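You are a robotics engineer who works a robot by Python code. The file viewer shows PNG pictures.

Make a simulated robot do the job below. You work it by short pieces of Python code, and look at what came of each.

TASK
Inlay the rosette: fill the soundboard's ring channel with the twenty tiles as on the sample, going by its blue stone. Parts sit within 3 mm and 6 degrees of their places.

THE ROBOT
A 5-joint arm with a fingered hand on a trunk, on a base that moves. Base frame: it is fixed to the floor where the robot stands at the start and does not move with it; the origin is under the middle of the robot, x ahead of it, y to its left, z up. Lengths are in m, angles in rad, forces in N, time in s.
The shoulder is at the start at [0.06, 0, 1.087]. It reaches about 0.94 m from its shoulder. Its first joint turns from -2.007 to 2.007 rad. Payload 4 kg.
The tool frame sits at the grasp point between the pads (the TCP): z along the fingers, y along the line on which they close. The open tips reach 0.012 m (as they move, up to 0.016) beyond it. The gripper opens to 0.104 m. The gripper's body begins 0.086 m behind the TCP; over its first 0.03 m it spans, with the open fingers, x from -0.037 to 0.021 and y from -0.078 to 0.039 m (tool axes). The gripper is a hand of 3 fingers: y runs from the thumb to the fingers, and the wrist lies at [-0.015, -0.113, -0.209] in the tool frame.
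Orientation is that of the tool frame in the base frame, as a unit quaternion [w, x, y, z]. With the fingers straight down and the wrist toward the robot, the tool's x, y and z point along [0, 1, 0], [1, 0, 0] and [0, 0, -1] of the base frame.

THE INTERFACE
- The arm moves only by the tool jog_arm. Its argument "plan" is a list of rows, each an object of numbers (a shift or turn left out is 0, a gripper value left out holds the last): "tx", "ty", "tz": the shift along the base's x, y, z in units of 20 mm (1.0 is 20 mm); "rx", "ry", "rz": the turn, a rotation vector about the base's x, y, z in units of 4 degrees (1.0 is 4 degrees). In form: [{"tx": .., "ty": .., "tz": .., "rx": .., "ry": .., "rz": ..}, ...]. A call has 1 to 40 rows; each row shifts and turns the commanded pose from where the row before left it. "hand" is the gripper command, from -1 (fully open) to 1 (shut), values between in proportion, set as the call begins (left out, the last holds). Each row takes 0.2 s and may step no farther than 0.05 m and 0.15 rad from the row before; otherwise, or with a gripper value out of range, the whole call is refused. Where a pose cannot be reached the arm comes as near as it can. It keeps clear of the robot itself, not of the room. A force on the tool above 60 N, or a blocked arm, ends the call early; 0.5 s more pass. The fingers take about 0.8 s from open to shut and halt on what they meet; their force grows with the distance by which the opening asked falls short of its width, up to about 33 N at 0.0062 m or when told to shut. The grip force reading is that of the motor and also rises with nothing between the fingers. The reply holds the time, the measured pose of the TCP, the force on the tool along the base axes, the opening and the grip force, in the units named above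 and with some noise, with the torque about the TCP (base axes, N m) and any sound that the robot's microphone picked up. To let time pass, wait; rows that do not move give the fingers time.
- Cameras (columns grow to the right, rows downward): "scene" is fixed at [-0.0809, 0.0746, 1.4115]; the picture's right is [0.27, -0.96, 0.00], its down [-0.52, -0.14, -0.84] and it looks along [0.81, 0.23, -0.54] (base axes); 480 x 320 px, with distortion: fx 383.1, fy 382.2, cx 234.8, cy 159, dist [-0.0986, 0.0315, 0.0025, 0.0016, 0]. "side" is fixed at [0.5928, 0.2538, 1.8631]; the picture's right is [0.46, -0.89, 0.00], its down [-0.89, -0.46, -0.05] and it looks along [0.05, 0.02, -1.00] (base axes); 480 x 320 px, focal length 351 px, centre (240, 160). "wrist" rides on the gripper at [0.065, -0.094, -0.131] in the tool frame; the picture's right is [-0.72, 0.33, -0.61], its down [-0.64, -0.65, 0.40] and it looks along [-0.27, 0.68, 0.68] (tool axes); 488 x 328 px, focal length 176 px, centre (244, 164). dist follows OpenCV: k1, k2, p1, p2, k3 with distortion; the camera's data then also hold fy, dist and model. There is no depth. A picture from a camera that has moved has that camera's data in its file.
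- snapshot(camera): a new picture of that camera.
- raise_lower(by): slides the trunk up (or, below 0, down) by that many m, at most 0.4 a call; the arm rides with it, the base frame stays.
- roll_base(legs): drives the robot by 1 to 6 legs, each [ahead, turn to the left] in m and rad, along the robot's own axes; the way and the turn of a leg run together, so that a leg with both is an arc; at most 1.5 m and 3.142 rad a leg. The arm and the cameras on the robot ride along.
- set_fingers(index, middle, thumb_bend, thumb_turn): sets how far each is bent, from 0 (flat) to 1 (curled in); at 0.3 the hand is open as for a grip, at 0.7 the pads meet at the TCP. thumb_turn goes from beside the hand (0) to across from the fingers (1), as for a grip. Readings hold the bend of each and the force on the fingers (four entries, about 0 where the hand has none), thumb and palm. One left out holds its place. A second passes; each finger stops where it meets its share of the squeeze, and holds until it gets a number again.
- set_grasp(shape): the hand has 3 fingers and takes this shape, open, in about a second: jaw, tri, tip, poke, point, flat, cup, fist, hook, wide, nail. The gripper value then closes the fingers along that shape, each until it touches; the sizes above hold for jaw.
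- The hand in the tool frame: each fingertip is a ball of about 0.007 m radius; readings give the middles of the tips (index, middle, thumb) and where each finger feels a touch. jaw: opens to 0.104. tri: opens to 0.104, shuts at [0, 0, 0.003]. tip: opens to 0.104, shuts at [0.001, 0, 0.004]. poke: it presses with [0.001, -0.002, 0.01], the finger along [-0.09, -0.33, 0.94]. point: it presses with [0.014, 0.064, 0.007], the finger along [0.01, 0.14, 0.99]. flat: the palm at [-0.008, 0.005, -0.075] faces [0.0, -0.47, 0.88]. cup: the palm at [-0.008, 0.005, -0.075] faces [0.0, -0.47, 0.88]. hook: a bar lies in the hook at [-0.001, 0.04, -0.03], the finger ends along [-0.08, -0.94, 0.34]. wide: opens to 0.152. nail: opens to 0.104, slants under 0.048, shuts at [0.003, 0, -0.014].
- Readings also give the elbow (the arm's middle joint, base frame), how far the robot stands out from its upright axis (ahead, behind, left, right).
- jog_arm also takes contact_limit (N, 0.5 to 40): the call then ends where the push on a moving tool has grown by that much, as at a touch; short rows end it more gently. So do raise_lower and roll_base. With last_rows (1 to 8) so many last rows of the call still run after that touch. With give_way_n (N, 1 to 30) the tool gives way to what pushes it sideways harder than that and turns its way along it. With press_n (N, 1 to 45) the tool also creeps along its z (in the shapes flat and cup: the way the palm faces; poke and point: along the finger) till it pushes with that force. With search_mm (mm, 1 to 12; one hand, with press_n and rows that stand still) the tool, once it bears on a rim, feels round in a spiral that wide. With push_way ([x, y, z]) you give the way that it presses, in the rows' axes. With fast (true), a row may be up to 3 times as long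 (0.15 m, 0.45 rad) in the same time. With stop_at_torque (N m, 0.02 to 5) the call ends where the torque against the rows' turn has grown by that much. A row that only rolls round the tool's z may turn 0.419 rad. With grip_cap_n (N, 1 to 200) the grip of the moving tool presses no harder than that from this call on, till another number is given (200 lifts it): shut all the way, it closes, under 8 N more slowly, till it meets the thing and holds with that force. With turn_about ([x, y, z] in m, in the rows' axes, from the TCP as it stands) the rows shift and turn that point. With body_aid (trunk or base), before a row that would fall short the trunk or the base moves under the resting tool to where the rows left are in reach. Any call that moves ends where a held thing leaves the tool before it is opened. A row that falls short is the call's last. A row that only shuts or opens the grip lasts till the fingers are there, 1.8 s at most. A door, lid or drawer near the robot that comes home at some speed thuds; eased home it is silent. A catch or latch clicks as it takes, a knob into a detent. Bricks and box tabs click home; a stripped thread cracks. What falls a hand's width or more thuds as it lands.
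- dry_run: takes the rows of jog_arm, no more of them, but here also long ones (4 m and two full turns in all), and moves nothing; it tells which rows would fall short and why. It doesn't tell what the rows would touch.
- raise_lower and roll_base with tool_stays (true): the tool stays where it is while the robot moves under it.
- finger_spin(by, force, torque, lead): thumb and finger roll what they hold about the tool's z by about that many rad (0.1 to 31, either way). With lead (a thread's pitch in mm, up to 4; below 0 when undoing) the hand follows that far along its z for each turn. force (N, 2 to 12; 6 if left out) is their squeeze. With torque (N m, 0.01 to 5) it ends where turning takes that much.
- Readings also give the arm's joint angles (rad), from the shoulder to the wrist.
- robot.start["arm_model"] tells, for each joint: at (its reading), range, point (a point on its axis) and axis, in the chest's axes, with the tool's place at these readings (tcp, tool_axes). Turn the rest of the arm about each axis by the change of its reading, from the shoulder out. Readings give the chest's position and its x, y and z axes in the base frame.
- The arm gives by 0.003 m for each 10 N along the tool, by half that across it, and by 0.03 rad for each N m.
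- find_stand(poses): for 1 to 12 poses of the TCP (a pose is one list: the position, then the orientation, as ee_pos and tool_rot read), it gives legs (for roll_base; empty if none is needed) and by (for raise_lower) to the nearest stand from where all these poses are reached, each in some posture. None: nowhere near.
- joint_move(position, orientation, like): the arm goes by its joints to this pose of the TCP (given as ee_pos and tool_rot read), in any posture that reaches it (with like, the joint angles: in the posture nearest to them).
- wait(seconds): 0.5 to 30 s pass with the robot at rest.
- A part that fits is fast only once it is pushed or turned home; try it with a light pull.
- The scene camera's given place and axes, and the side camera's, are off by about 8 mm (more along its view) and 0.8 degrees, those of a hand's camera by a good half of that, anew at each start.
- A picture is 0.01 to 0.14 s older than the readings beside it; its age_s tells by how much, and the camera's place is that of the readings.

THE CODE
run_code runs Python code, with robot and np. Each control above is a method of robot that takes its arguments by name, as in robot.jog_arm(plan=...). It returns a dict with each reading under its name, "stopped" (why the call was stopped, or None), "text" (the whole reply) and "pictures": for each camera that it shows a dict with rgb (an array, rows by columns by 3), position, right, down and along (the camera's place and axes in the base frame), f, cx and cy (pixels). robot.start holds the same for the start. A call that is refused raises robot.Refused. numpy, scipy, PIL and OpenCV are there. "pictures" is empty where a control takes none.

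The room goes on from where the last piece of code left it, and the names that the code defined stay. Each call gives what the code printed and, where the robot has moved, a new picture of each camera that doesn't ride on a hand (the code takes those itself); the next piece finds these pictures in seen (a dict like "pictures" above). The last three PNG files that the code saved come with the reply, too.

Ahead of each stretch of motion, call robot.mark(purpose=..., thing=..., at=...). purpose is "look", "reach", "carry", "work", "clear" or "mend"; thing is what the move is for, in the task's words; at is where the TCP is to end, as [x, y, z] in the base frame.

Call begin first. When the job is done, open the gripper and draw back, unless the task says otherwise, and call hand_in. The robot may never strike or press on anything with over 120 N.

Request:
begin()

```text
The code runs in /workdir/runs/start0.
clock: 0.0
ee_pos: [0.5644, 0.019, 1.0205]
tool_rot: [-0.002, 0.707, 0.708, 0.001]
wrist_force: [0.4, 1.1, -0.5]
wrist_torque: [-0.01, 0.0, 0.01]
grip_width: 0.1035
finger_force: 0.0
shape: jaw
bend: [0.3, 0.3, 0.3, 0.97]
finger forces: [0.0, 0.0, 0.0, 0.1, 0.1, 0.0]
fingertips: [[0.0054, 0.0583, 0.0024], [-0.011, 0.0589, 0.0042], [0.0004, -0.059, 0.0021]]
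joint angles: [-0.007, 0.15, 0.0, 2.082, 0.0, 0.264, 0.005]
elbow: [0.1485, 0.0026, 1.4183]
trunk travel left (down, up): [-0.6, 0.39]
robot x, y, heading: [0.0005, 0.0026, -0.008]
stands out: [0.64, 0.286, 0.326, 0.326]
chest position: [-0.0004, 0.0009, 1.0862]
chest axes: [[1.0, 0.0, 0.0], [0.0, 1.0, -0.0001], [0.0, 0.0001, 1.0]]
at 0 s; pictures: scene, side
```

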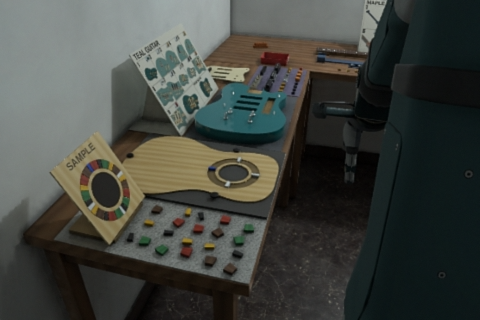

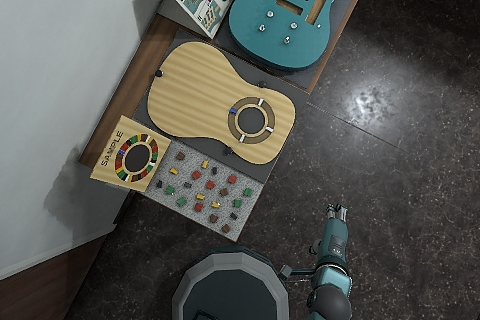

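```python
import numpy as np, cv2, json
from PIL import Image
np.set_printoptions(precision=4, suppress=True, linewidth=160)
s=robot.start
for k,v in s.items():
    if k=='pictures':
        for c,p in v.items():
            print(c,{kk:vv for kk,vv in p.items() if kk!='rgb'})
    else: print(k,v)
def up(rgb,box,z,name):
    x0,y0,x1,y1=box
    im=Image.fromarray(rgb[y0:y1,x0:x1]).resize(((x1-x0)*z,(y1-y0)*z),Image.BICUBIC); im.save(name)
up(s['pictures']['scene']['rgb'],(30,110,300,310),5,'a.png')
up(s['pictures']['side']['rgb'],(80,70,310,250),6,'b.png')
r=robot.snapshot(camera='wrist')
print(r.keys()); print({kk:vv for kk,vv in r['pictures']['wrist'].items() if kk!='rgb'})
up(r['pictures']['wrist']['rgb'],(0,0,488,328),2,'c.png')
```

```text
stopped None
text clock: 0.0
ee_pos: [0.5644, 0.019, 1.0205]
tool_rot: [-0.002, 0.707, 0.708, 0.001]
wrist_force: [0.4, 1.1, -0.5]
wrist_torque: [-0.01, 0.0, 0.01]
grip_width: 0.1035
finger_force: 0.0
shape: jaw
bend: [0.3, 0.3, 0.3, 0.97]
finger forces: [0.0, 0.0, 0.0, 0.1, 0.1, 0.0]
fingertips: [[0.0054, 0.0583, 0.0024], [-0.011, 0.0589, 0.0042], [0.0004, -0.059, 0.0021]]
joint angles: [-0.007, 0.15, 0.0, 2.082, 0.0, 0.264, 0.005]
elbow: [0.1485, 0.0026, 1.4183]
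trunk travel left (down, up): [-0.6, 0.39]
robot x, y, heading: [0.0005, 0.0026, -0.008]
stands out: [0.64, 0.286, 0.326, 0.326]
chest position: [-0.0004, 0.0009, 1.0862]
chest axes: [[1.0, 0.0, 0.0], [0.0, 1.0, -0.0001], [0.0, 0.0001, 1.0]]
clock 0.0
ee_pos [0.5644, 0.019, 1.0205]
tool_rot [-0.002, 0.707, 0.708, 0.001]
wrist_force [0.4, 1.1, -0.5]
wrist_torque [-0.01, 0.0, 0.01]
grip_width 0.1035
finger_force 0.0
shape jaw
bend [0.3, 0.3, 0.3, 0.97]
finger forces [0.0, 0.0, 0.0, 0.1, 0.1, 0.0]
fingertips [[0.0054, 0.0583, 0.0024], [-0.011, 0.0589, 0.0042], [0.0004, -0.059, 0.0021]]
joint angles [-0.007, 0.15, 0.0, 2.082, 0.0, 0.264, 0.005]
elbow [0.1485, 0.0026, 1.4183]
trunk travel left (down, up) [-0.6, 0.39]
robot x, y, heading [0.0005, 0.0026, -0.008]
stands out [0.64, 0.286, 0.326, 0.326]
chest position [-0.0004, 0.0009, 1.0862]
chest axes [[1.0, 0.0, 0.0], [0.0, 1.0, -0.0001], [0.0, 0.0001, 1.0]]
scene {'position': array([-0.0809,  0.0746,  1.4115]), 'right': array([ 0.2674, -0.9636,  0.    ]), 'down': array([-0.519 , -0.144 , -0.8426]), 'along': array([ 0.8119,  0.2253, -0.5386]), 'f': 383.1, 'cx': 234.8, 'cy': 159.0, 'fy': 382.2, 'dist': array([-0.0986,  0.0315,  0.0025,  0.0016,  0.    ]), 'model': 'radial', 'age_s': 0.033}
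wrist {'position': array([0.4701, 0.0841, 1.1516]), 'right': array([ 0.3275, -0.721 ,  0.6107]), 'down': array([-0.6515, -0.6404, -0.4066]), 'along': array([ 0.6842, -0.2647, -0.6795]), 'f': 175.6, 'cx': 244.0, 'cy': 164.0, 'age_s': 0.047}
side {'position': array([0.5928, 0.2538, 1.8631]), 'right': array([ 0.4581, -0.8889,  0.    ]), 'down': array([-0.8877, -0.4575, -0.0518]), 'along': array([ 0.046 ,  0.0237, -0.9987]), 'f': 351.0, 'cx': 240.0, 'cy': 160.0, 'age_s': 0.029}
arm_model {'at': [-0.00663, 0.15027, 0.0, 2.08183, 0.0, 0.26372, 0.00559], 'range': [[-1.95477, 1.95477], [-0.31416, 2.70526], [0.0, 0.0], [0.03491, 2.56563], [0.0, 0.0], [-2.00713, 2.00713], [-3.00197, 3.00197]], 'point': [[0.06, -0.0001, -0.0999], [0.06, -0.0001, 0.0001], [0.0752, 0.0, 0.1007], [0.1478, 0.0005, 0.33], [0.2603, 0.0012, 0.2898], [0.4506, 0.0025, 0.1417], [0.4927, 0.0028, 0.0858]], 'axis': [[0.0, 0.0001, -1.0], [-0.0067, 1.0, 0.0001], [0.0, 0.0, 0.0], [-0.0067, 1.0, 0.0001], [0.0, 0.0, 0.0], [-0.0067, 1.0, 0.0001], [0.6018, 0.0041, -0.7987]], 'slides': [False, False, False, False, False, False, False], 'tcp': [0.564, 0.0186, -0.0675], 'tool_axes': [[-0.0023, 1.0, 0.0034], [1.0, 0.0023, 0.0], [0.0, 0.0034, -1.0]]}
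dict_keys(['stopped', 'text', 'taken', 'pictures'])
{'position': array([0.4701, 0.0841, 1.1516]), 'right': array([ 0.3275, -0.721 ,  0.6107]), 'down': array([-0.6515, -0.6404, -0.4066]), 'along': array([ 0.6842, -0.2647, -0.6795]), 'f': 175.6, 'cx': 244.0, 'cy': 164.0, 'age_s': 0.047}
at 0 s; pictures: a.png, b.png, c.png
```

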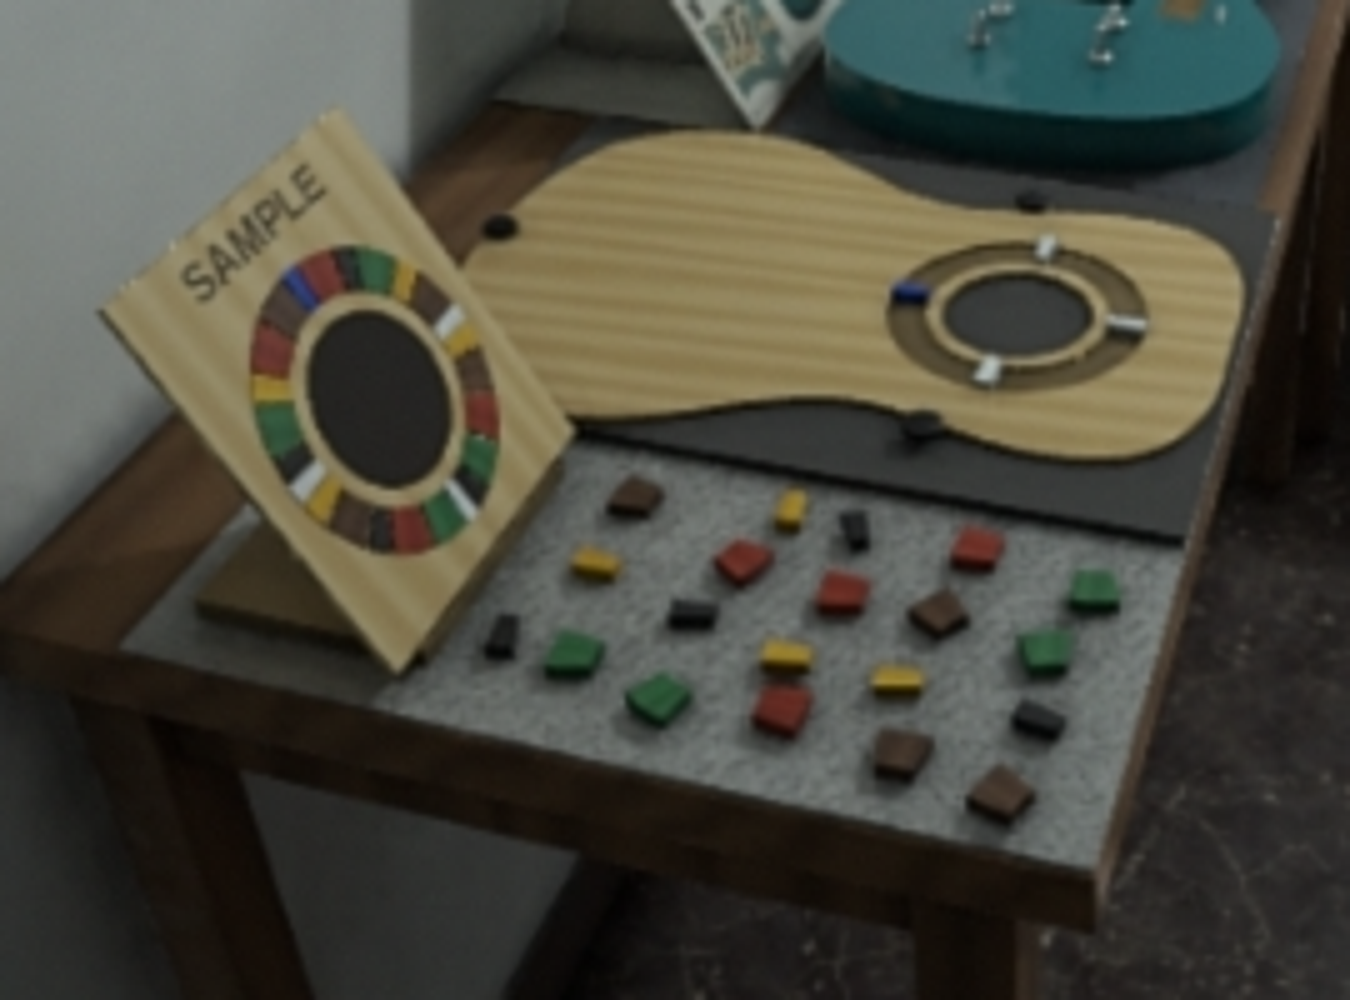

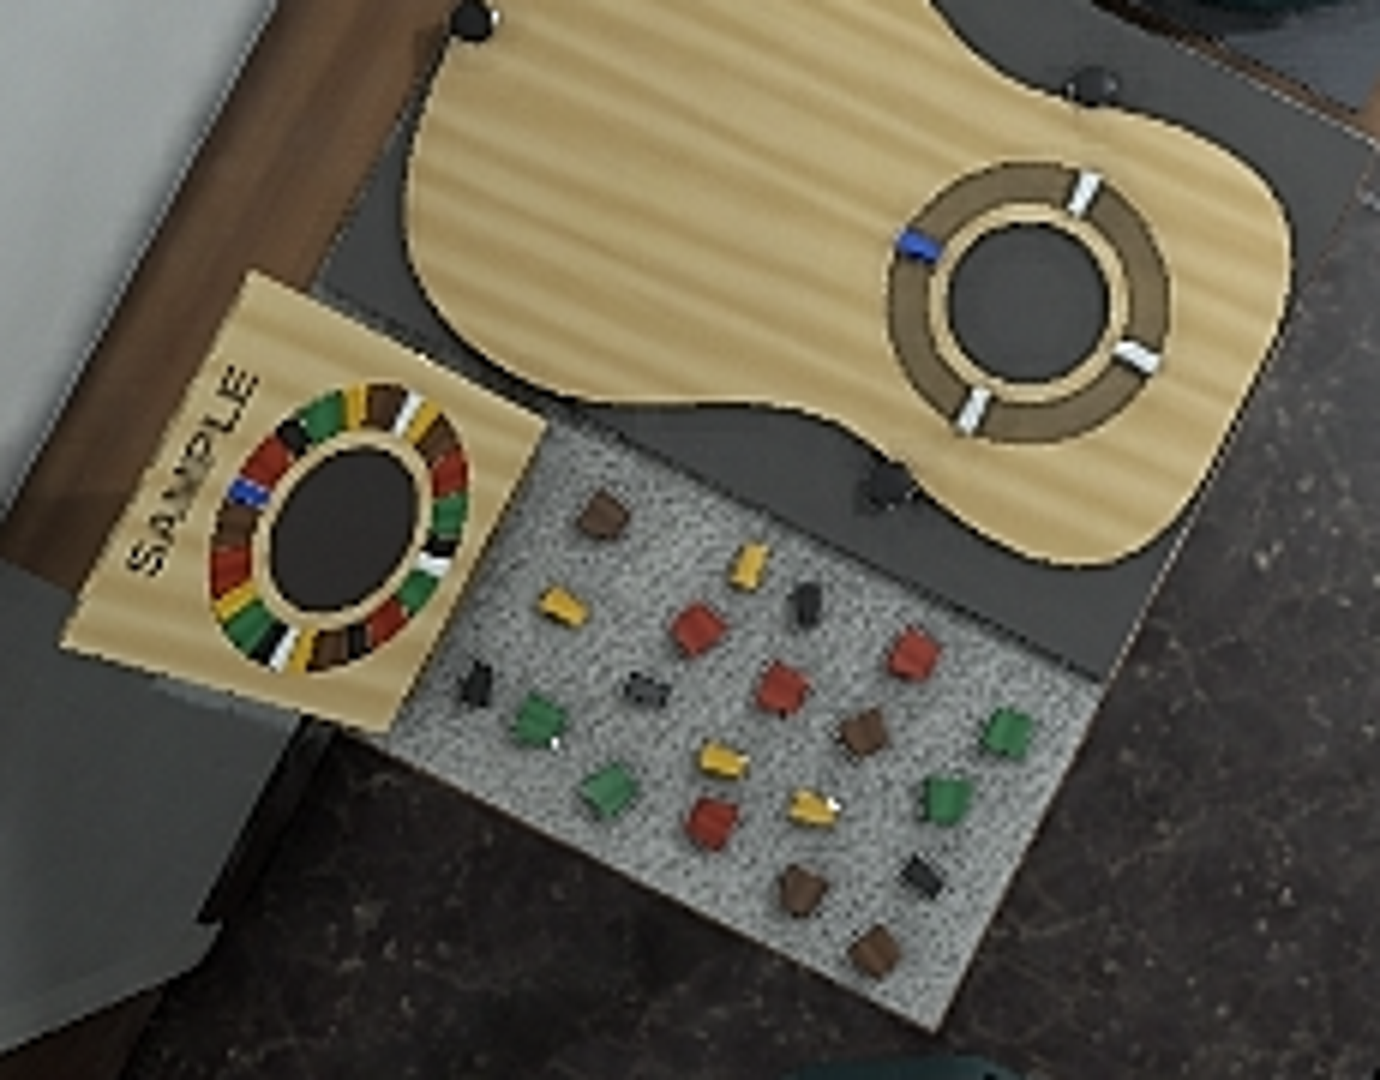

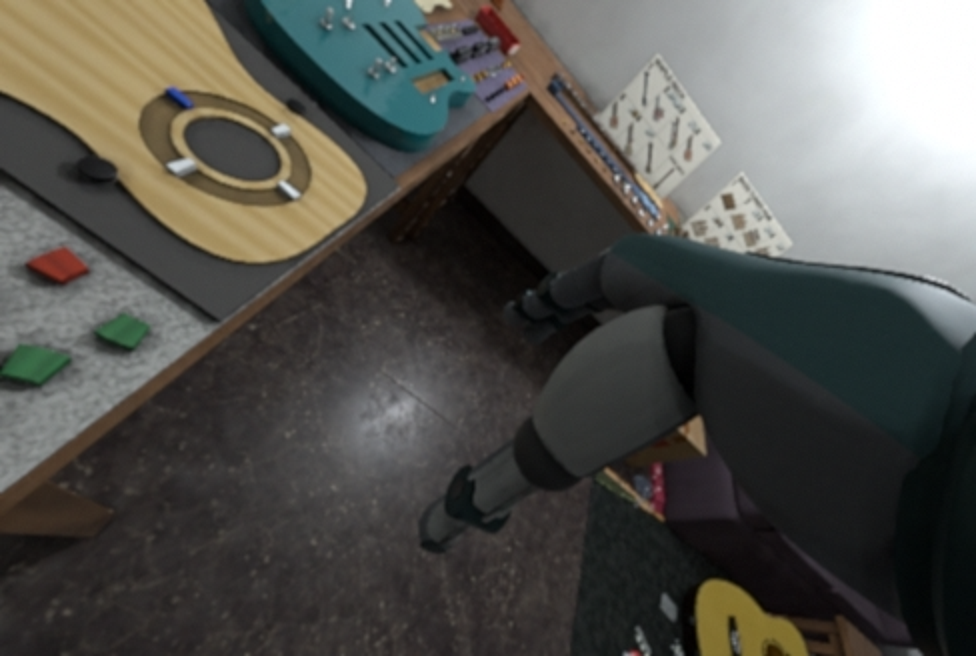

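```python
def avg(cam,n=8):
    ims=[];p=None
    for i in range(n):
        p=robot.snapshot(camera=cam)['pictures'][cam]; ims.append(p['rgb'].astype(np.float32))
    p=dict(p); p['f32']=np.mean(ims,0); p['rgb']=np.clip(p['f32']+.5,0,255).astype(np.uint8); p['sd']=np.std(ims,0).mean()
    return p
P0={c:avg(c) for c in ['scene','side','wrist']}
print({c:P0[c]['sd'] for c in P0})
def ray(p,u,v):
    fy=p.get('fy',p['f'])
    if 'dist' in p:
        K=np.array([[p['f'],0,p['cx']],[0,fy,p['cy']],[0,0,1]])
        x,y=cv2.undistortPoints(np.array([[[u,v]]],float),K,np.array(p['dist']))[0,0]
    else: x,y=(u-p['cx'])/p['f'],(v-p['cy'])/fy
    d=p['along']+x*p['right']+y*p['down']; return d/np.linalg.norm(d)
def proj(p,X):
    X=np.atleast_2d(X)-p['position']; z=X@p['along']; x=X@p['right']/z; y=X@p['down']/z
    if 'dist' in p:
        k1,k2,p1,p2,k3=p['dist']; r2=x*x+y*y; g=1+k1*r2+k2*r2*r2+k3*r2**3
        x,y=x*g+2*p1*x*y+p2*(r2+2*x*x), y*g+p1*(r2+2*y*y)+2*p2*x*y
    return np.stack([p['cx']+p['f']*x,p['cy']+p.get('fy',p['f'])*y],1)
def tri(obs):
    A=np.zeros((3,3));b=np.zeros(3)
    for p,(u,v) in obs:
        d=ray(p,u,v);M=np.eye(3)-np.outer(d,d);A+=M;b+=M@p['position']
    X=np.linalg.solve(A,b); return X,[proj(p,X)[0]-np.array(uv) for p,uv in obs]
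def onz(p,u,v,z):
    d=ray(p,u,v); return p['position']+d*(z-p['position'][2])/d[2]
sc=lambda x,y:(30+x/5,110+y/5); sd=lambda x,y:(80+x/6,70+y/6); wr=lambda x,y:(x/2,y/2)
pts={'blue':[sc(908,291),sd(918,246),wr(178,95)],'wfar':[sc(1046,244),sd(1085,192),wr(281,129)],'wright':[sc(1127,322),sd(1137,355),wr(289,189)],'wnear':[sc(988,368),sd(975,410),wr(180,165)],
'red':[sc(977,545),sd(914,655),wr(58,263)],'g1':[sc(1094,586),sd(1008,733),wr(122,330)],'g2':[sc(1045,647),sd(946,800),wr(33,363)]}
for k,v in pts.items():
    print(k,tri(list(zip([P0['scene'],P0['side'],P0['wrist']],v))))
print('corner',tri([(P0['scene'],sc(1098,872)),(P0['side'],sd(936,1033))]))
for n,a,b in [('sTL',(100,312),(62,643)),('sTR',(338,107),(251,270)),('sBR',(573,430),(548,421)),('sBL',(398,672),(389,731))]:
    print(n,tri([(P0['scene'],sc(*a)),(P0['side'],sd(*b))]))
up(P0['scene']['rgb'],(70,145,145,235),12,'a.png')
up(P0['side']['rgb'],(140,135,260,245),10,'b.png')
up(P0['wrist']['rgb'],(0,30,170,200),7,'c.png')
```

```text
{'scene': np.float32(0.690509), 'side': np.float32(0.7420919), 'wrist': np.float32(4.110575)}
blue (array([0.7634, 0.37  , 0.8114]), [array([ 2.2146, -0.347 ]), array([-1.3336, -0.6656]), array([-1.7378,  0.1959])])
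wfar (array([0.8267, 0.3061, 0.8135]), [array([2.36  , 0.0124]), array([-0.7538, -0.67  ]), array([-2.1878, -0.8211])])
wright (array([0.7658, 0.2445, 0.8107]), [array([2.278 , 0.0291]), array([-0.4945, -0.605 ]), array([-2.3246, -0.8125])])
wnear (array([0.702 , 0.306 , 0.8115]), [array([2.0299, 0.3145]), array([-1.3056, -0.3669]), array([-0.7859, -0.6862])])
red (array([0.5772, 0.2764, 0.8005]), [array([1.6347, 0.5362]), array([-1.3452,  0.1885]), array([ 1.019 , -1.3005])])
g1 (array([0.5639, 0.2155, 0.8   ]), [array([1.8474, 0.9345]), array([-1.116 ,  0.3919]), array([ 0.5363, -2.5004])])
g2 (array([0.5191, 0.2274, 0.8003]), [array([1.738 , 0.9395]), array([-1.0905,  0.645 ]), array([ 1.3165, -3.1941])])
corner (array([0.4148, 0.1787, 0.7898]), [array([1.3718, 0.0023]), array([-0.8811, -0.1998])])
sTL (array([0.4197, 0.5943, 0.9815]), [array([3.099 , 0.5205]), array([-2.5688,  0.1925])])
sTR (array([0.5958, 0.5965, 0.983 ]), [array([1.8577, 0.3189]), array([-1.792 , -0.0497])])
sBR (array([0.5975, 0.4956, 0.8091]), [array([2.2326, 0.1755]), array([-1.8886, -0.1425])])
sBL (array([0.423 , 0.4942, 0.806 ]), [array([2.6382, 0.1949]), array([-1.9448, -0.0085])])
at 0 s; pictures: a.png, b.png, c.png
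```

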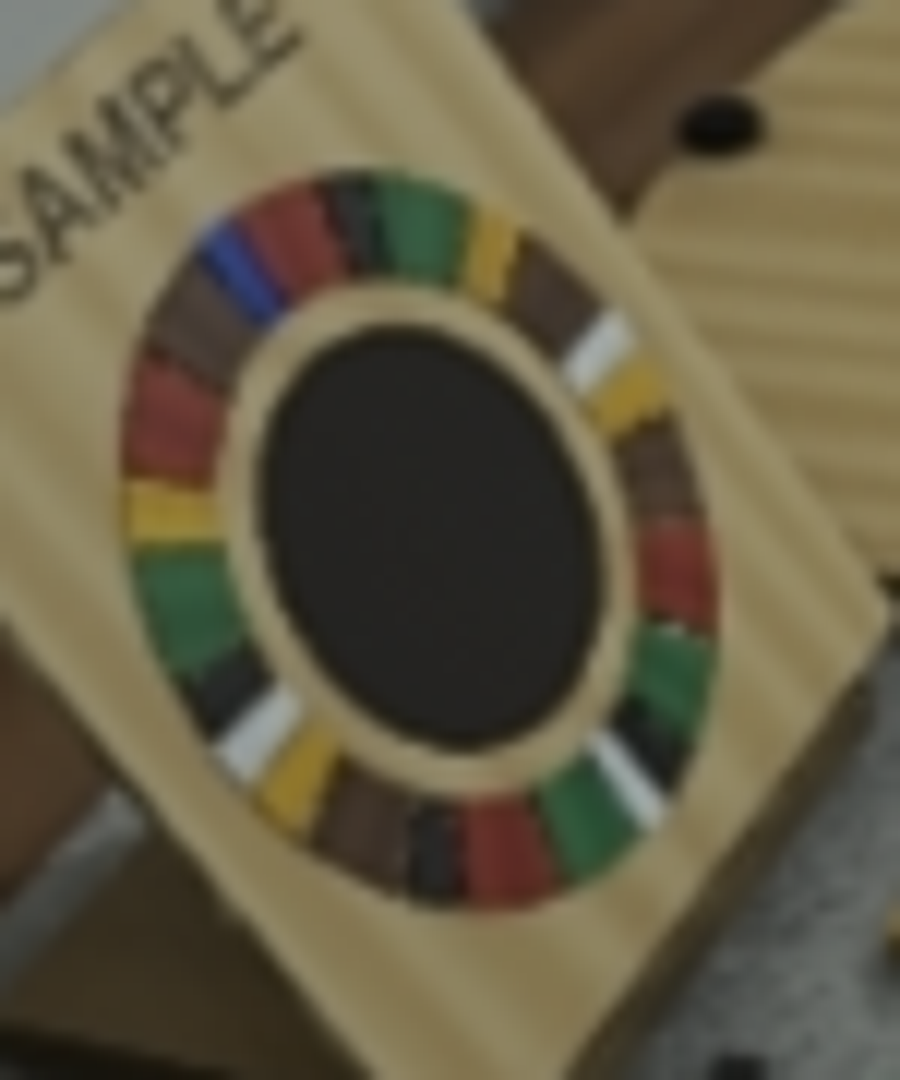

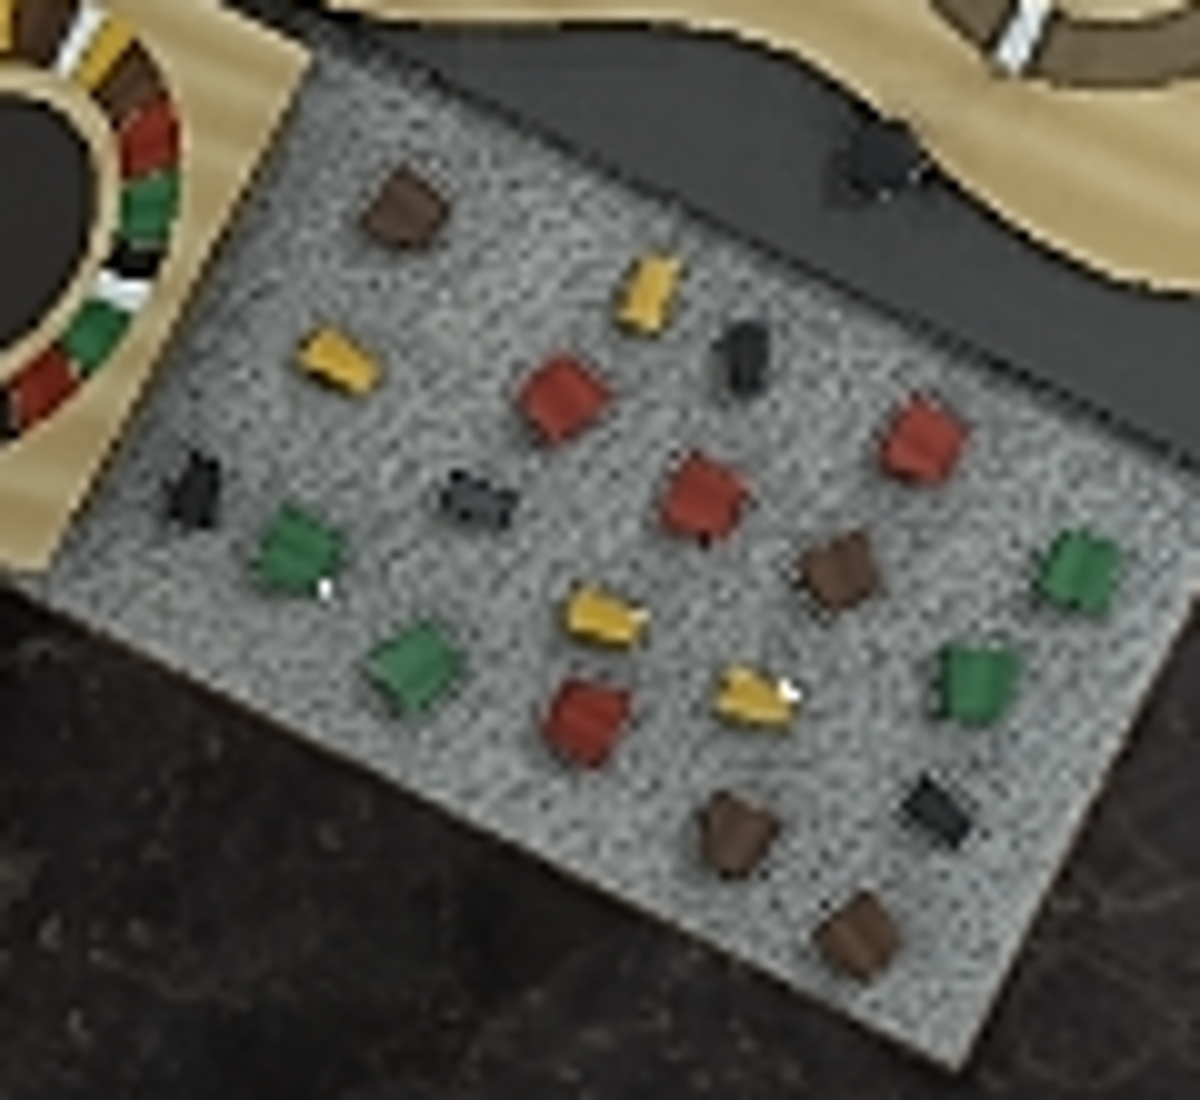

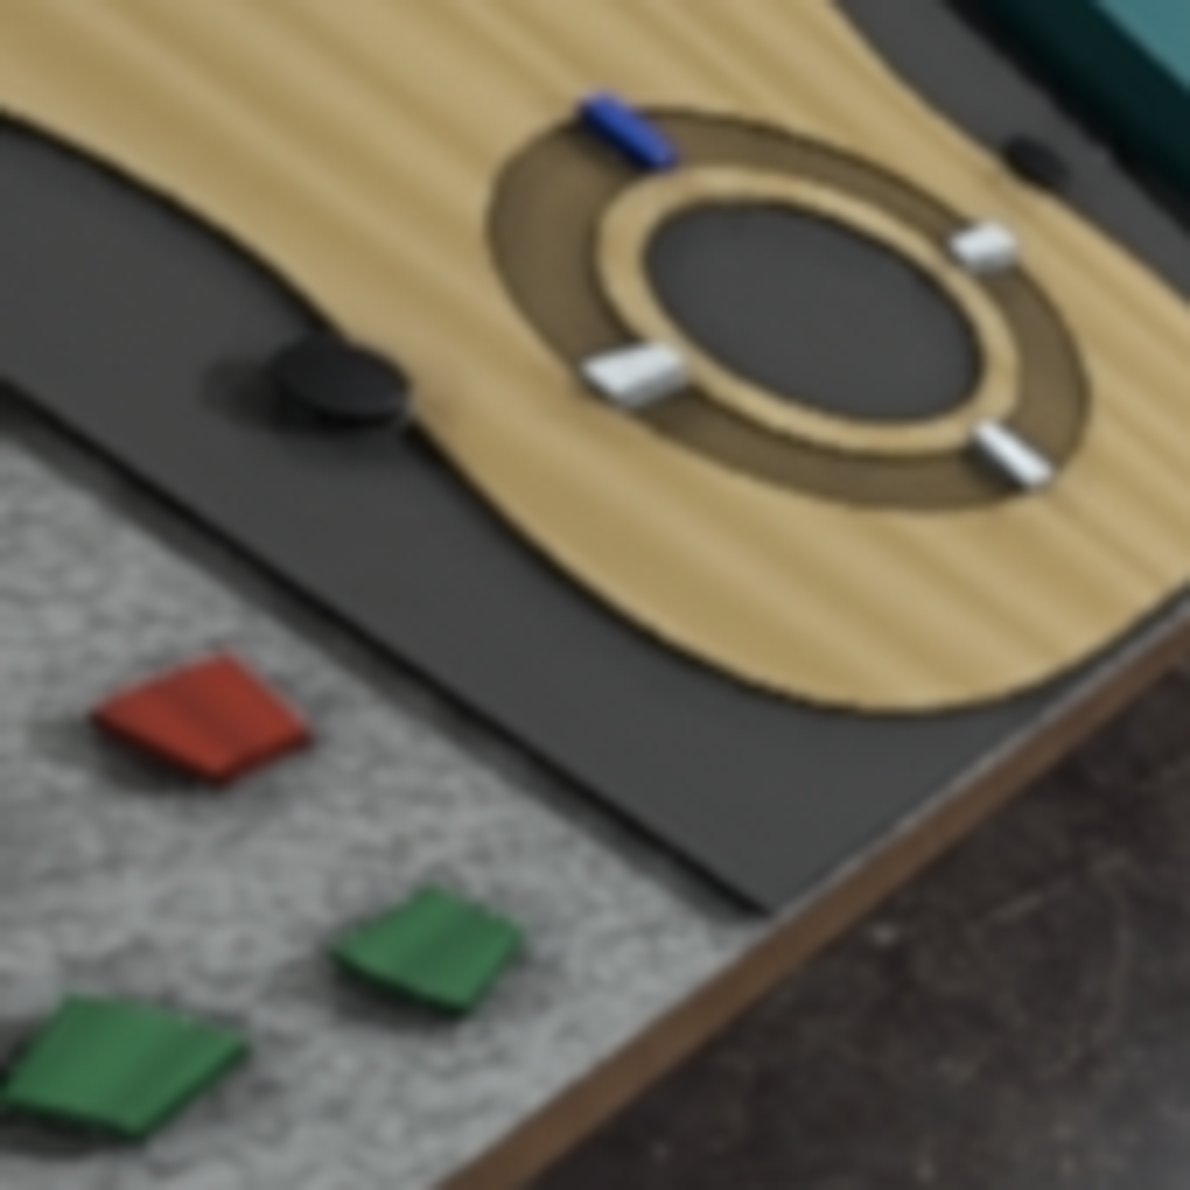

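```python
from scipy.spatial.transform import Rotation as Ro
from scipy.optimize import least_squares
def rect(p,x0,x1,y0,y1,z,res=0.0003,interp=cv2.INTER_CUBIC):
    xs=np.arange(x0,x1,res); ys=np.arange(y1,y0,-res)
    X,Y=np.meshgrid(xs,ys); uv=proj(p,np.stack([X.ravel(),Y.ravel(),np.full(X.size,z)],1)).reshape(*X.shape,2).astype(np.float32)
    return np.clip(cv2.remap(p.get('f32',p['rgb']).astype(np.float32),uv[...,0],uv[...,1],interp),0,255).astype(np.uint8)
def gam(im,g=0.7): return (255*(im/255.)**g).astype(np.uint8)
Image.fromarray(np.hstack([gam(rect(P0['scene'],0.41,0.62,0.17,0.5,0.80)),gam(rect(P0['side'],0.41,0.62,0.17,0.5,0.80))])).save('a.png')
Image.fromarray(np.hstack([rect(P0[c],0.67,0.86,0.21,0.40,0.807,0.00035) for c in ['scene','side','wrist']])).save('b.png')
# floor map
Image.fromarray(np.hstack([gam(rect(P0[c],-0.3,2.2,-1.3,0.9,0.0,0.0045),0.5) for c in ['scene','side','wrist']])).save('c.png')
AM=robot.start['arm_model']
JI=[0,1,3,5,6]
at=np.array(AM['at']);pt=np.array(AM['point']);ax=np.array(AM['axis']);rg=np.array(AM['range'])
def fk(q):
    R=np.eye(3);t=np.zeros(3);pts=[]
    for i,qi in zip(JI,q):
        pts.append(R@pt[i]+t)
        Ri=Ro.from_rotvec(ax[i]/np.linalg.norm(ax[i])*(qi-at[i])).as_matrix()
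        t=R@(pt[i]-Ri@pt[i])+t;R=R@Ri
    return R@np.array(AM['tcp'])+t,R@np.array(AM['tool_axes']).T,pts
p,R,pp=fk(at[JI]);print(p,R,R.T@ax[6],R.T@(pp[3]-p))
print(np.linalg.norm(pp[2]-pp[1]),np.linalg.norm(pp[3]-pp[2]))
print(robot.dry_run(plan=[{'ty':15,'tx':-3,'tz':-5}])['text'])
print(robot.dry_run(plan=[{'ty':15,'tx':-3,'tz':-5,'rz':8.6}])['text'])
print([m for m in dir(robot) if not m.startswith('_')])
import time
```

```text
[ 0.564   0.0186 -0.0675] [[-0.0023  1.      0.    ]
 [ 1.      0.0023  0.0034]
 [ 0.0034  0.     -1.    ]] [0.     0.6018 0.7987] [-0.0151 -0.1134 -0.2093]
0.341384255641645 0.35657920578743796
would fall short: row 1 (row 1: the arm can't take that pose from this posture; short by 0.301 m and 0.017 rad; no clear posture reaches the last pose from here; with body_aid the robot looks for a place from which the rows are in reach)
fingertips at the last pose, as now bent (base frame): [[0.562, 0.325, 0.916], [0.563, 0.308, 0.915], [0.445, 0.319, 0.917]]
every row is in reach
fingertips at the last pose, as now bent (base frame): [[0.548, 0.356, 0.916], [0.559, 0.343, 0.915], [0.455, 0.285, 0.917]]
['Refused', 'start']
at 0 s; pictures: scene, side, a.png, b.png, c.png
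```

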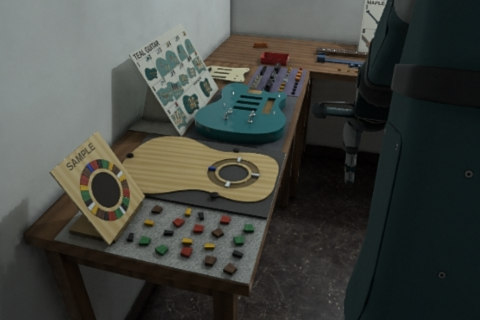

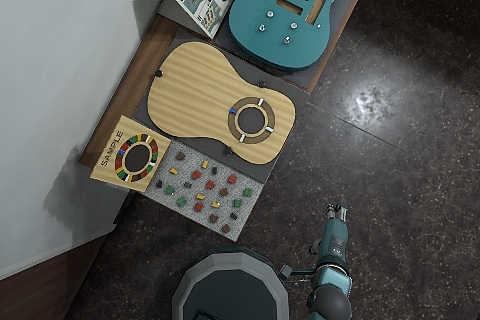

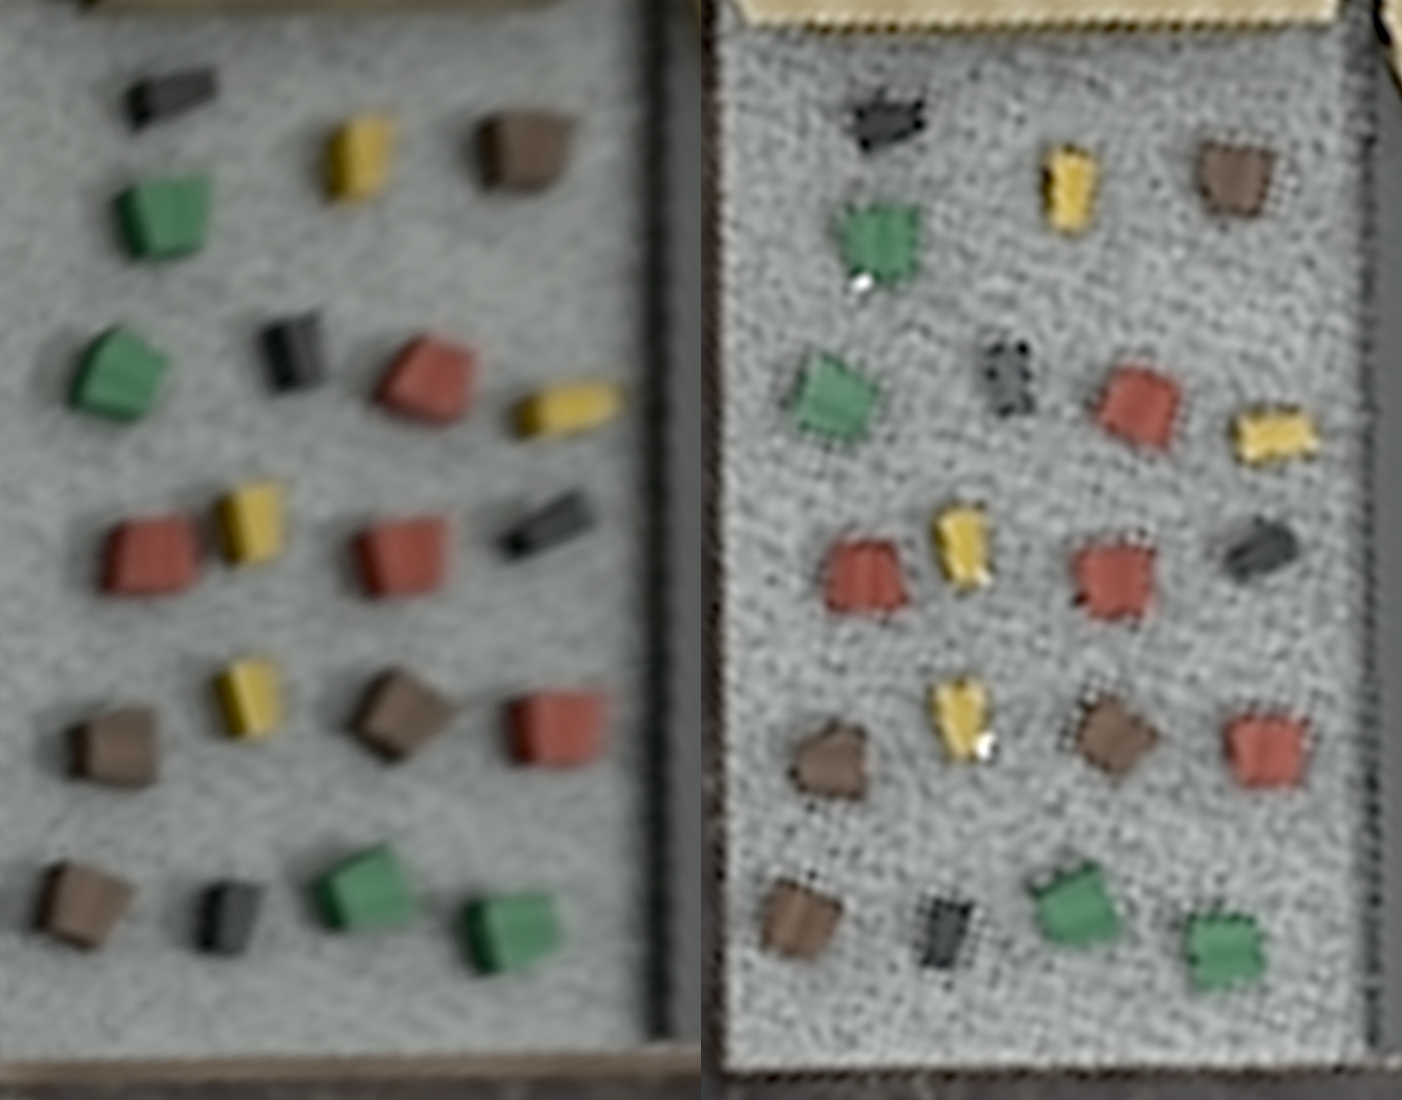

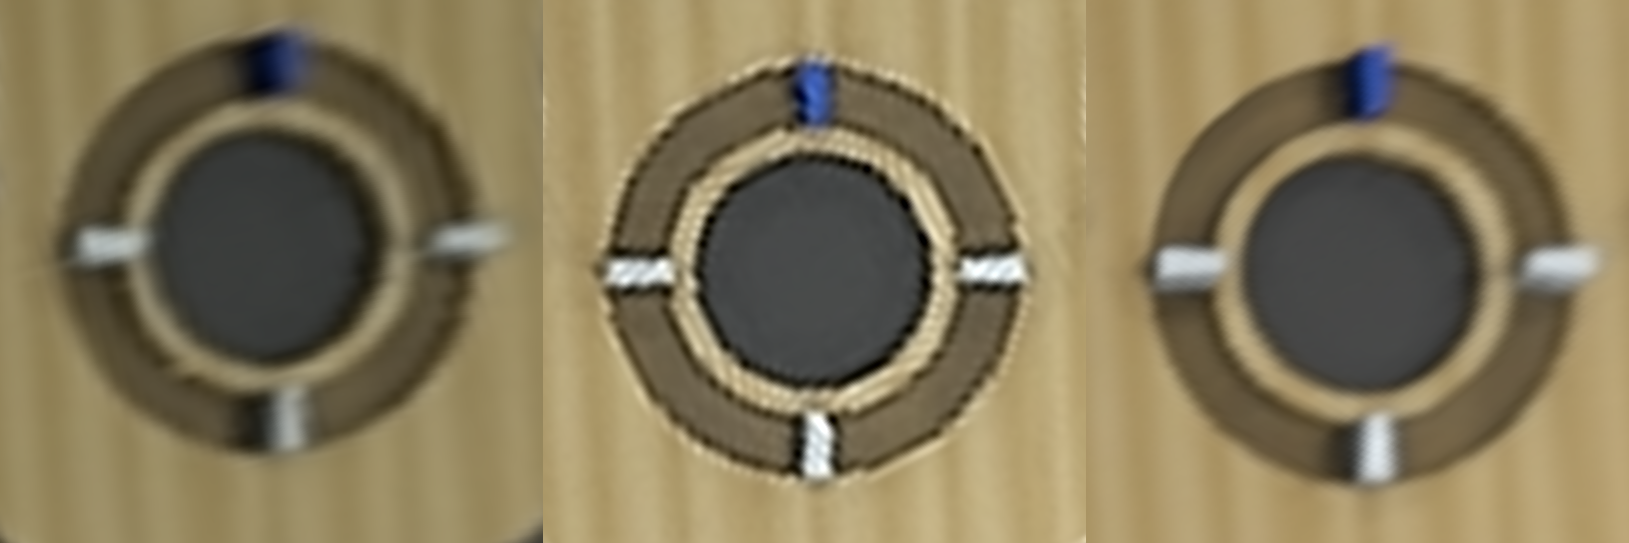

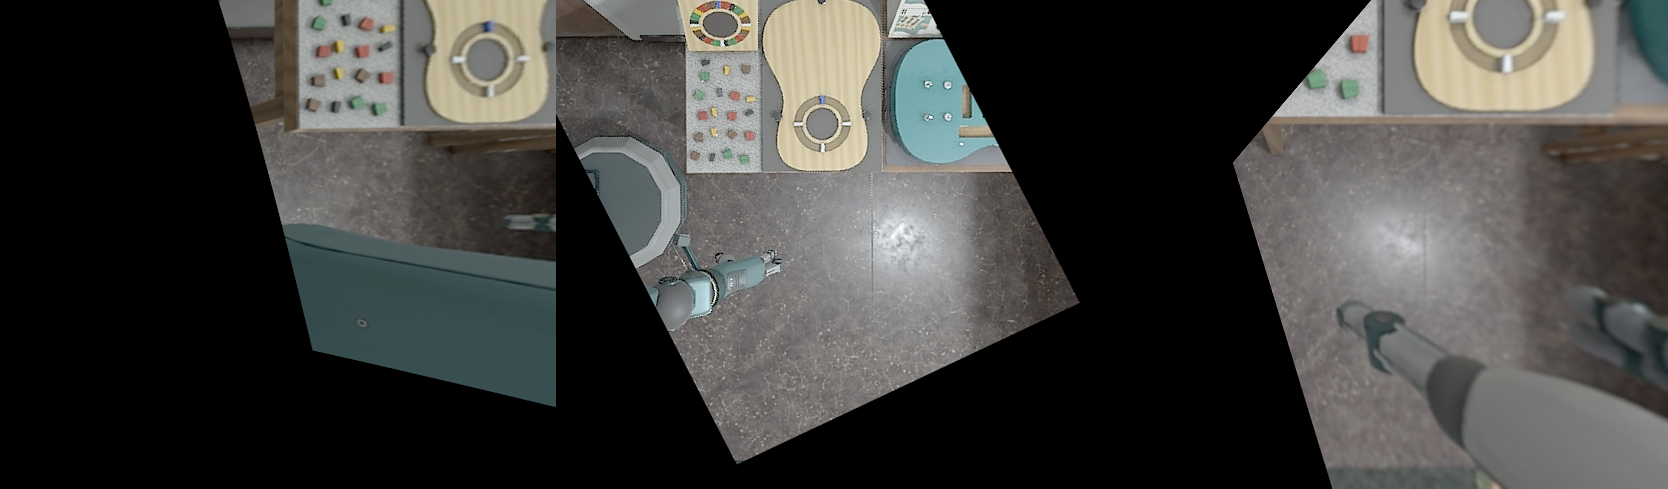

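```python
from scipy.ndimage import gaussian_filter
SS=3
class Patch:
    def __init__(s,p,box,sig):
        H,W=p['rgb'].shape[:2]
        x0,y0,x1,y1=[int(round(b)) for b in box]; x0=max(x0,0);y0=max(y0,0);x1=min(x1,W);y1=min(y1,H)
        s.box=(x0,y0,x1,y1); s.p=p; s.sig=sig
        s.im=p.get('f32',p['rgb'])[y0:y1,x0:x1].astype(np.float64)
        s.U,s.V=np.meshgrid(x0+(np.arange((x1-x0)*SS)+.5)/SS, y0+(np.arange((y1-y0)*SS)+.5)/SS)
        s.h,s.w=s.im.shape[:2]
    def cover(s,uv):
        a=np.sum(uv[:,0]*np.roll(uv[:,1],-1)-uv[:,1]*np.roll(uv[:,0],-1)); sg=1 if a>0 else -1
        c=np.zeros(s.U.shape)
        if abs(a)<1e-6: return c
        i0=max(int((uv[:,0].min()-s.box[0])*SS)-2,0);i1=min(int((uv[:,0].max()-s.box[0])*SS)+3,c.shape[1])
        j0=max(int((uv[:,1].min()-s.box[1])*SS)-2,0);j1=min(int((uv[:,1].max()-s.box[1])*SS)+3,c.shape[0])
        if i1<=i0 or j1<=j0: return c
        U=s.U[j0:j1,i0:i1];V=s.V[j0:j1,i0:i1];m=np.ones(U.shape)
        for i in range(len(uv)):
            A=uv[i];e=uv[(i+1)%len(uv)]-A;n=np.hypot(*e)
            if n<1e-9: continue
            m=np.minimum(m,np.clip(sg*(e[0]*(V-A[1])-e[1]*(U-A[0]))/n*SS+.5,0,1))
        c[j0:j1,i0:i1]=m
        return c
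    def down(s,c,sig=None):
        c=cv2.GaussianBlur(c,(0,0),(sig or s.sig)*SS,borderType=cv2.BORDER_REPLICATE)
        return c.reshape(s.h,SS,s.w,SS).mean((1,3))
def outline(d):
    L,wi,wo,t=d
    return np.array([[-L/2,-wi/2],[L/2,-wo/2],[L/2,wo/2],[-L/2,wi/2]])
def prism(c,R,d):
    o=outline(d); t=d[3]
    top=np.c_[o,np.full(4,t/2)]@R.T+c; bot=np.c_[o,np.full(4,-t/2)]@R.T+c
    return top,bot
def Rz(a): return Ro.from_rotvec([0,0,a]).as_matrix()
def prism_layers(pa,top,bot,p=None):
    p=p or pa.p
    ut=proj(p,top);ub=proj(p,bot)
    hull=cv2.convexHull(np.vstack([ut,ub]).astype(np.float32),returnPoints=False)[:,0]
    sil=pa.cover(np.vstack([ut,ub])[hull]); ct=pa.cover(ut)
    side=np.clip(sil-ct,0,1); fs=[]
    for i in range(4):
        j=(i+1)%4; n=np.cross(top[j]-top[i],top[i]-bot[i])
        if n@(p['position']-top[i])>0: fs.append(pa.cover(np.array([ut[i],ut[j],ub[j],ub[i]]))+1e-9)
    if fs:
        S=sum(fs); fs=[side*f/S for f in fs]
    return sil,ct,fs
def tile_res(pa,c,th,d,sig=None,ret=False):
    top,bot=prism(np.array(c),Rz(th),d)
    sil,ct,fs=prism_layers(pa,top,bot)
    shd=pa.down(pa.cover(proj(pa.p,bot)),2.0*pa.p['f']*0.002/np.linalg.norm(pa.p['position']-c))
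    bg=pa.down(1-sil,sig)
    B=[bg,bg*shd,pa.down(ct,sig),pa.down(np.clip(sil-ct,0,1),sig)]
    B=np.stack([b.ravel() for b in B],1); Y=pa.im.reshape(-1,3); w=getattr(pa,'wt',np.ones(len(Y)))[:,None]
    C=np.linalg.solve((B*w).T@(B*w)+1e-3*np.eye(B.shape[1]),(B*w).T@(Y*w))
    if ret: return (B@C).reshape(pa.im.shape),C
    return ((B@C-Y)*w).ravel()
T0=[('K',.466,.463),('Y',.521,.443),('B',.570,.446),('G',.463,.427),('G',.450,.380),('K',.502,.386),('R',.541,.378),('Y',.582,.369),('R',.459,.327),('Y',.488,.336),('R',.534,.326),('K',.578,.335),('B',.449,.271),('Y',.488,.284),('B',.534,.279),('R',.579,.275),('B',.440,.224),('K',.484,.220),('G',.522,.228),('G',.567,.215)]
DIM={'W':np.array([.021,.0175,.0245,.008]),'N':np.array([.021,.0095,.0135,.008])}
kind=lambda c:'N' if c in 'KY' else 'W'
def tpatch(p,c,sig,rad=0.019):
    a=np.linspace(0,2*np.pi,16,endpoint=False)
    uv=proj(p,np.vstack([np.c_[c[0]+rad*np.cos(a),c[1]+rad*np.sin(a),np.full(16,c[2]+dz)] for dz in(-.004,.004)]))
    pa=Patch(p,(*(uv.min(0)-1),*(uv.max(0)+2)),sig)
    hull=cv2.convexHull(uv.astype(np.float32))[:,0].astype(float)
    pa.wt=pa.down(pa.cover(hull),0.3).ravel()
    return pa
t0=time.time()
est=[]
for i,(col,x,y) in enumerate(T0):
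    d=DIM[kind(col)]
    pas=[tpatch(P0['side'],np.array([x,y,.796]),0.25)]
    cs=np.array([x-0.004,y+0.007,.796]); pas.append(tpatch(P0['scene'],cs,0.6))
    out=[]
    for th in np.radians(np.arange(0,360,45)):
        f=lambda v:np.r_[0.5*tile_res(pas[0],[x+v[0]/1e3,y+v[1]/1e3,.796],v[4]/10,d),tile_res(pas[1],cs+[v[2]/1e3,v[3]/1e3,0],v[4]/10,d)]
        r=least_squares(f,[0,0,0,0,th*10],diff_step=None,x_scale=1,max_nfev=12,method='trf')
        out.append((r.cost,np.degrees(r.x[4]/10)%360,r.x))
    out.sort(key=lambda o:o[0]); b=out[0]
    alt=[o for o in out if abs((o[1]-b[1]+180)%360-180)>20][0]
    est.append((col,x+b[2][0]/1e3,y+b[2][1]/1e3,b[1],cs[:2]+b[2][2:4]/1e3))
    print(i,col,np.round(est[-1][1:3],4),est[-1][4],round(b[1]),round(b[0]),'alt',round(alt[1]),round(alt[0]))
print(time.time()-t0)
```

```text
0 K [0.4648 0.4629] [0.4629 0.4728] 195 35731 alt 24 42352
1 Y [0.5196 0.442 ] [0.5185 0.4528] 87 31048 alt 281 41269
2 B [0.5681 0.4451] [0.5687 0.4552] 92 22945 alt 358 33022
3 G [0.4617 0.4252] [0.4606 0.4354] 97 36105 alt 197 41387
4 G [0.447  0.3785] [0.4471 0.3869] 153 38392 alt 248 38685
5 K [0.5005 0.3852] [0.5002 0.3939] 104 35317 alt 289 41180
6 R [0.5394 0.3771] [0.5395 0.3865] 250 37275 alt 350 40153
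7 Y [0.5816 0.3683] [0.5803 0.3765] 189 45538 alt 11 59973
8 R [0.4569 0.3258] [0.4553 0.3332] 277 83790 alt 91 89136
9 Y [0.4875 0.3341] [0.4855 0.3427] 99 102012 alt 288 110406
10 R [0.5321 0.3241] [0.5312 0.3325] 97 30274 alt 192 34933
11 K [0.5762 0.3333] [0.5758 0.342 ] 24 24507 alt 201 25052
12 B [0.4459 0.2692] [0.4451 0.2762] 1 37466 alt 263 43907
13 Y [0.4876 0.2815] [0.4855 0.29  ] 103 48304 alt 290 53963
14 B [0.5316 0.2771] [0.531  0.2846] 53 39108 alt 320 42962
15 R [0.5782 0.2728] [0.5779 0.2813] 94 33288 alt 282 38724
16 B [0.4363 0.2212] [0.4354 0.2274] 71 44497 alt 336 53202
17 K [0.4808 0.2174] [0.4795 0.224 ] 81 53093 alt 255 60019
18 G [0.5193 0.2261] [0.5196 0.232 ] 20 34871 alt 108 37704
19 G [0.5646 0.2128] [0.5648 0.2212] 195 31864 alt 99 37901
95.06598329544067
at 0 s; pictures: none, as the robot has not moved
```

```python
for rz in [8.6,8.5,8.4,8.2,8.0,7.5,8.8,9.0,9.5]:
    print(rz,robot.dry_run(plan=[{'ty':15,'tx':-3,'tz':-5,'rz':rz}])['text'].split('\n')[0][:140])
def q2R(q): return Ro.from_quat([q[1],q[2],q[3],q[0]]).as_matrix()
def R2q(R):
    q=Ro.from_matrix(R).as_quat(); return [q[3],q[0],q[1],q[2]]
def toolR(psi,phi=0,tilt=0):
    # psi: heading of pinch line (thumb->finger); phi: lean about that line
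    R0=np.array([[0,1,0],[1,0,0],[0,0,-1.]])
    return Rz(psi)@Ro.from_rotvec([0,tilt,0]).as_matrix()@Ro.from_rotvec([phi,0,0]).as_matrix()@R0
A_T=np.array([0,0.6018,0.7987]); W_T=np.array([-0.0151,-0.1134,-0.2093])
def wrap(a): return (a+np.pi)%(2*np.pi)-np.pi
def plane_err(p,R,sh):
    w=p+R@W_T; a=R@A_T; d=w[:2]-sh[:2]; d/=np.linalg.norm(d)
    return d[0]*a[1]-d[1]*a[0]
sh=np.array([0.0596,0.0008,1.0863])
print(plane_err(np.array(s['ee_pos']),q2R(s['tool_rot']),sh))
for rz in [8.6,8.5,8.4]:
    print(plane_err(np.array(s['ee_pos'])+[-.06,.3,-.1],Rz(np.radians(4*rz))@q2R(s['tool_rot']),sh))
print(robot.find_stand(poses=[[0.764,0.368,0.82]+R2q(toolR(np.radians(90)))])['text'])
print(robot.find_stand(poses=[[0.764,0.368,0.82]+R2q(toolR(np.radians(135)))])['text'])
print(robot.find_stand(poses=[[0.764,0.25,0.82]+R2q(toolR(np.radians(270),0.15))])['text'])
up(gam(P0['scene']['rgb'],0.5),(0,0,480,320),3,'a.png');up(gam(P0['side']['rgb'],0.5),(0,0,480,320),3,'b.png');up(gam(P0['wrist']['rgb'],0.5),(0,0,488,328),3,'c.png')
```

```text
8.6 every row is in reach
8.5 every row is in reach
8.4 every row is in reach
8.2 every row is in reach
8.0 every row is in reach
7.5 would fall short: row 1 (row 1: the arm can't take that pose from this posture; short by 0.095 m and 0.14 rad; no clear posture reaches the 
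8.8 every row is in reach
9.0 every row is in reach
9.5 would fall short: row 1 (row 1: the arm can't take that pose from this posture; short by 0.055 m and 0.14 rad; no clear posture reaches the 
0.0010913211285519635
0.011015630532383747
0.005730213841036613
0.00044266587703817306
legs: None
by: None
legs: None
by: None
legs: [[0.0, -0.099], [0.7537, 0.0], [0.0, 0.099]]
by: 0.0
at 0 s; pictures: scene, side, a.png, b.png, c.png
```

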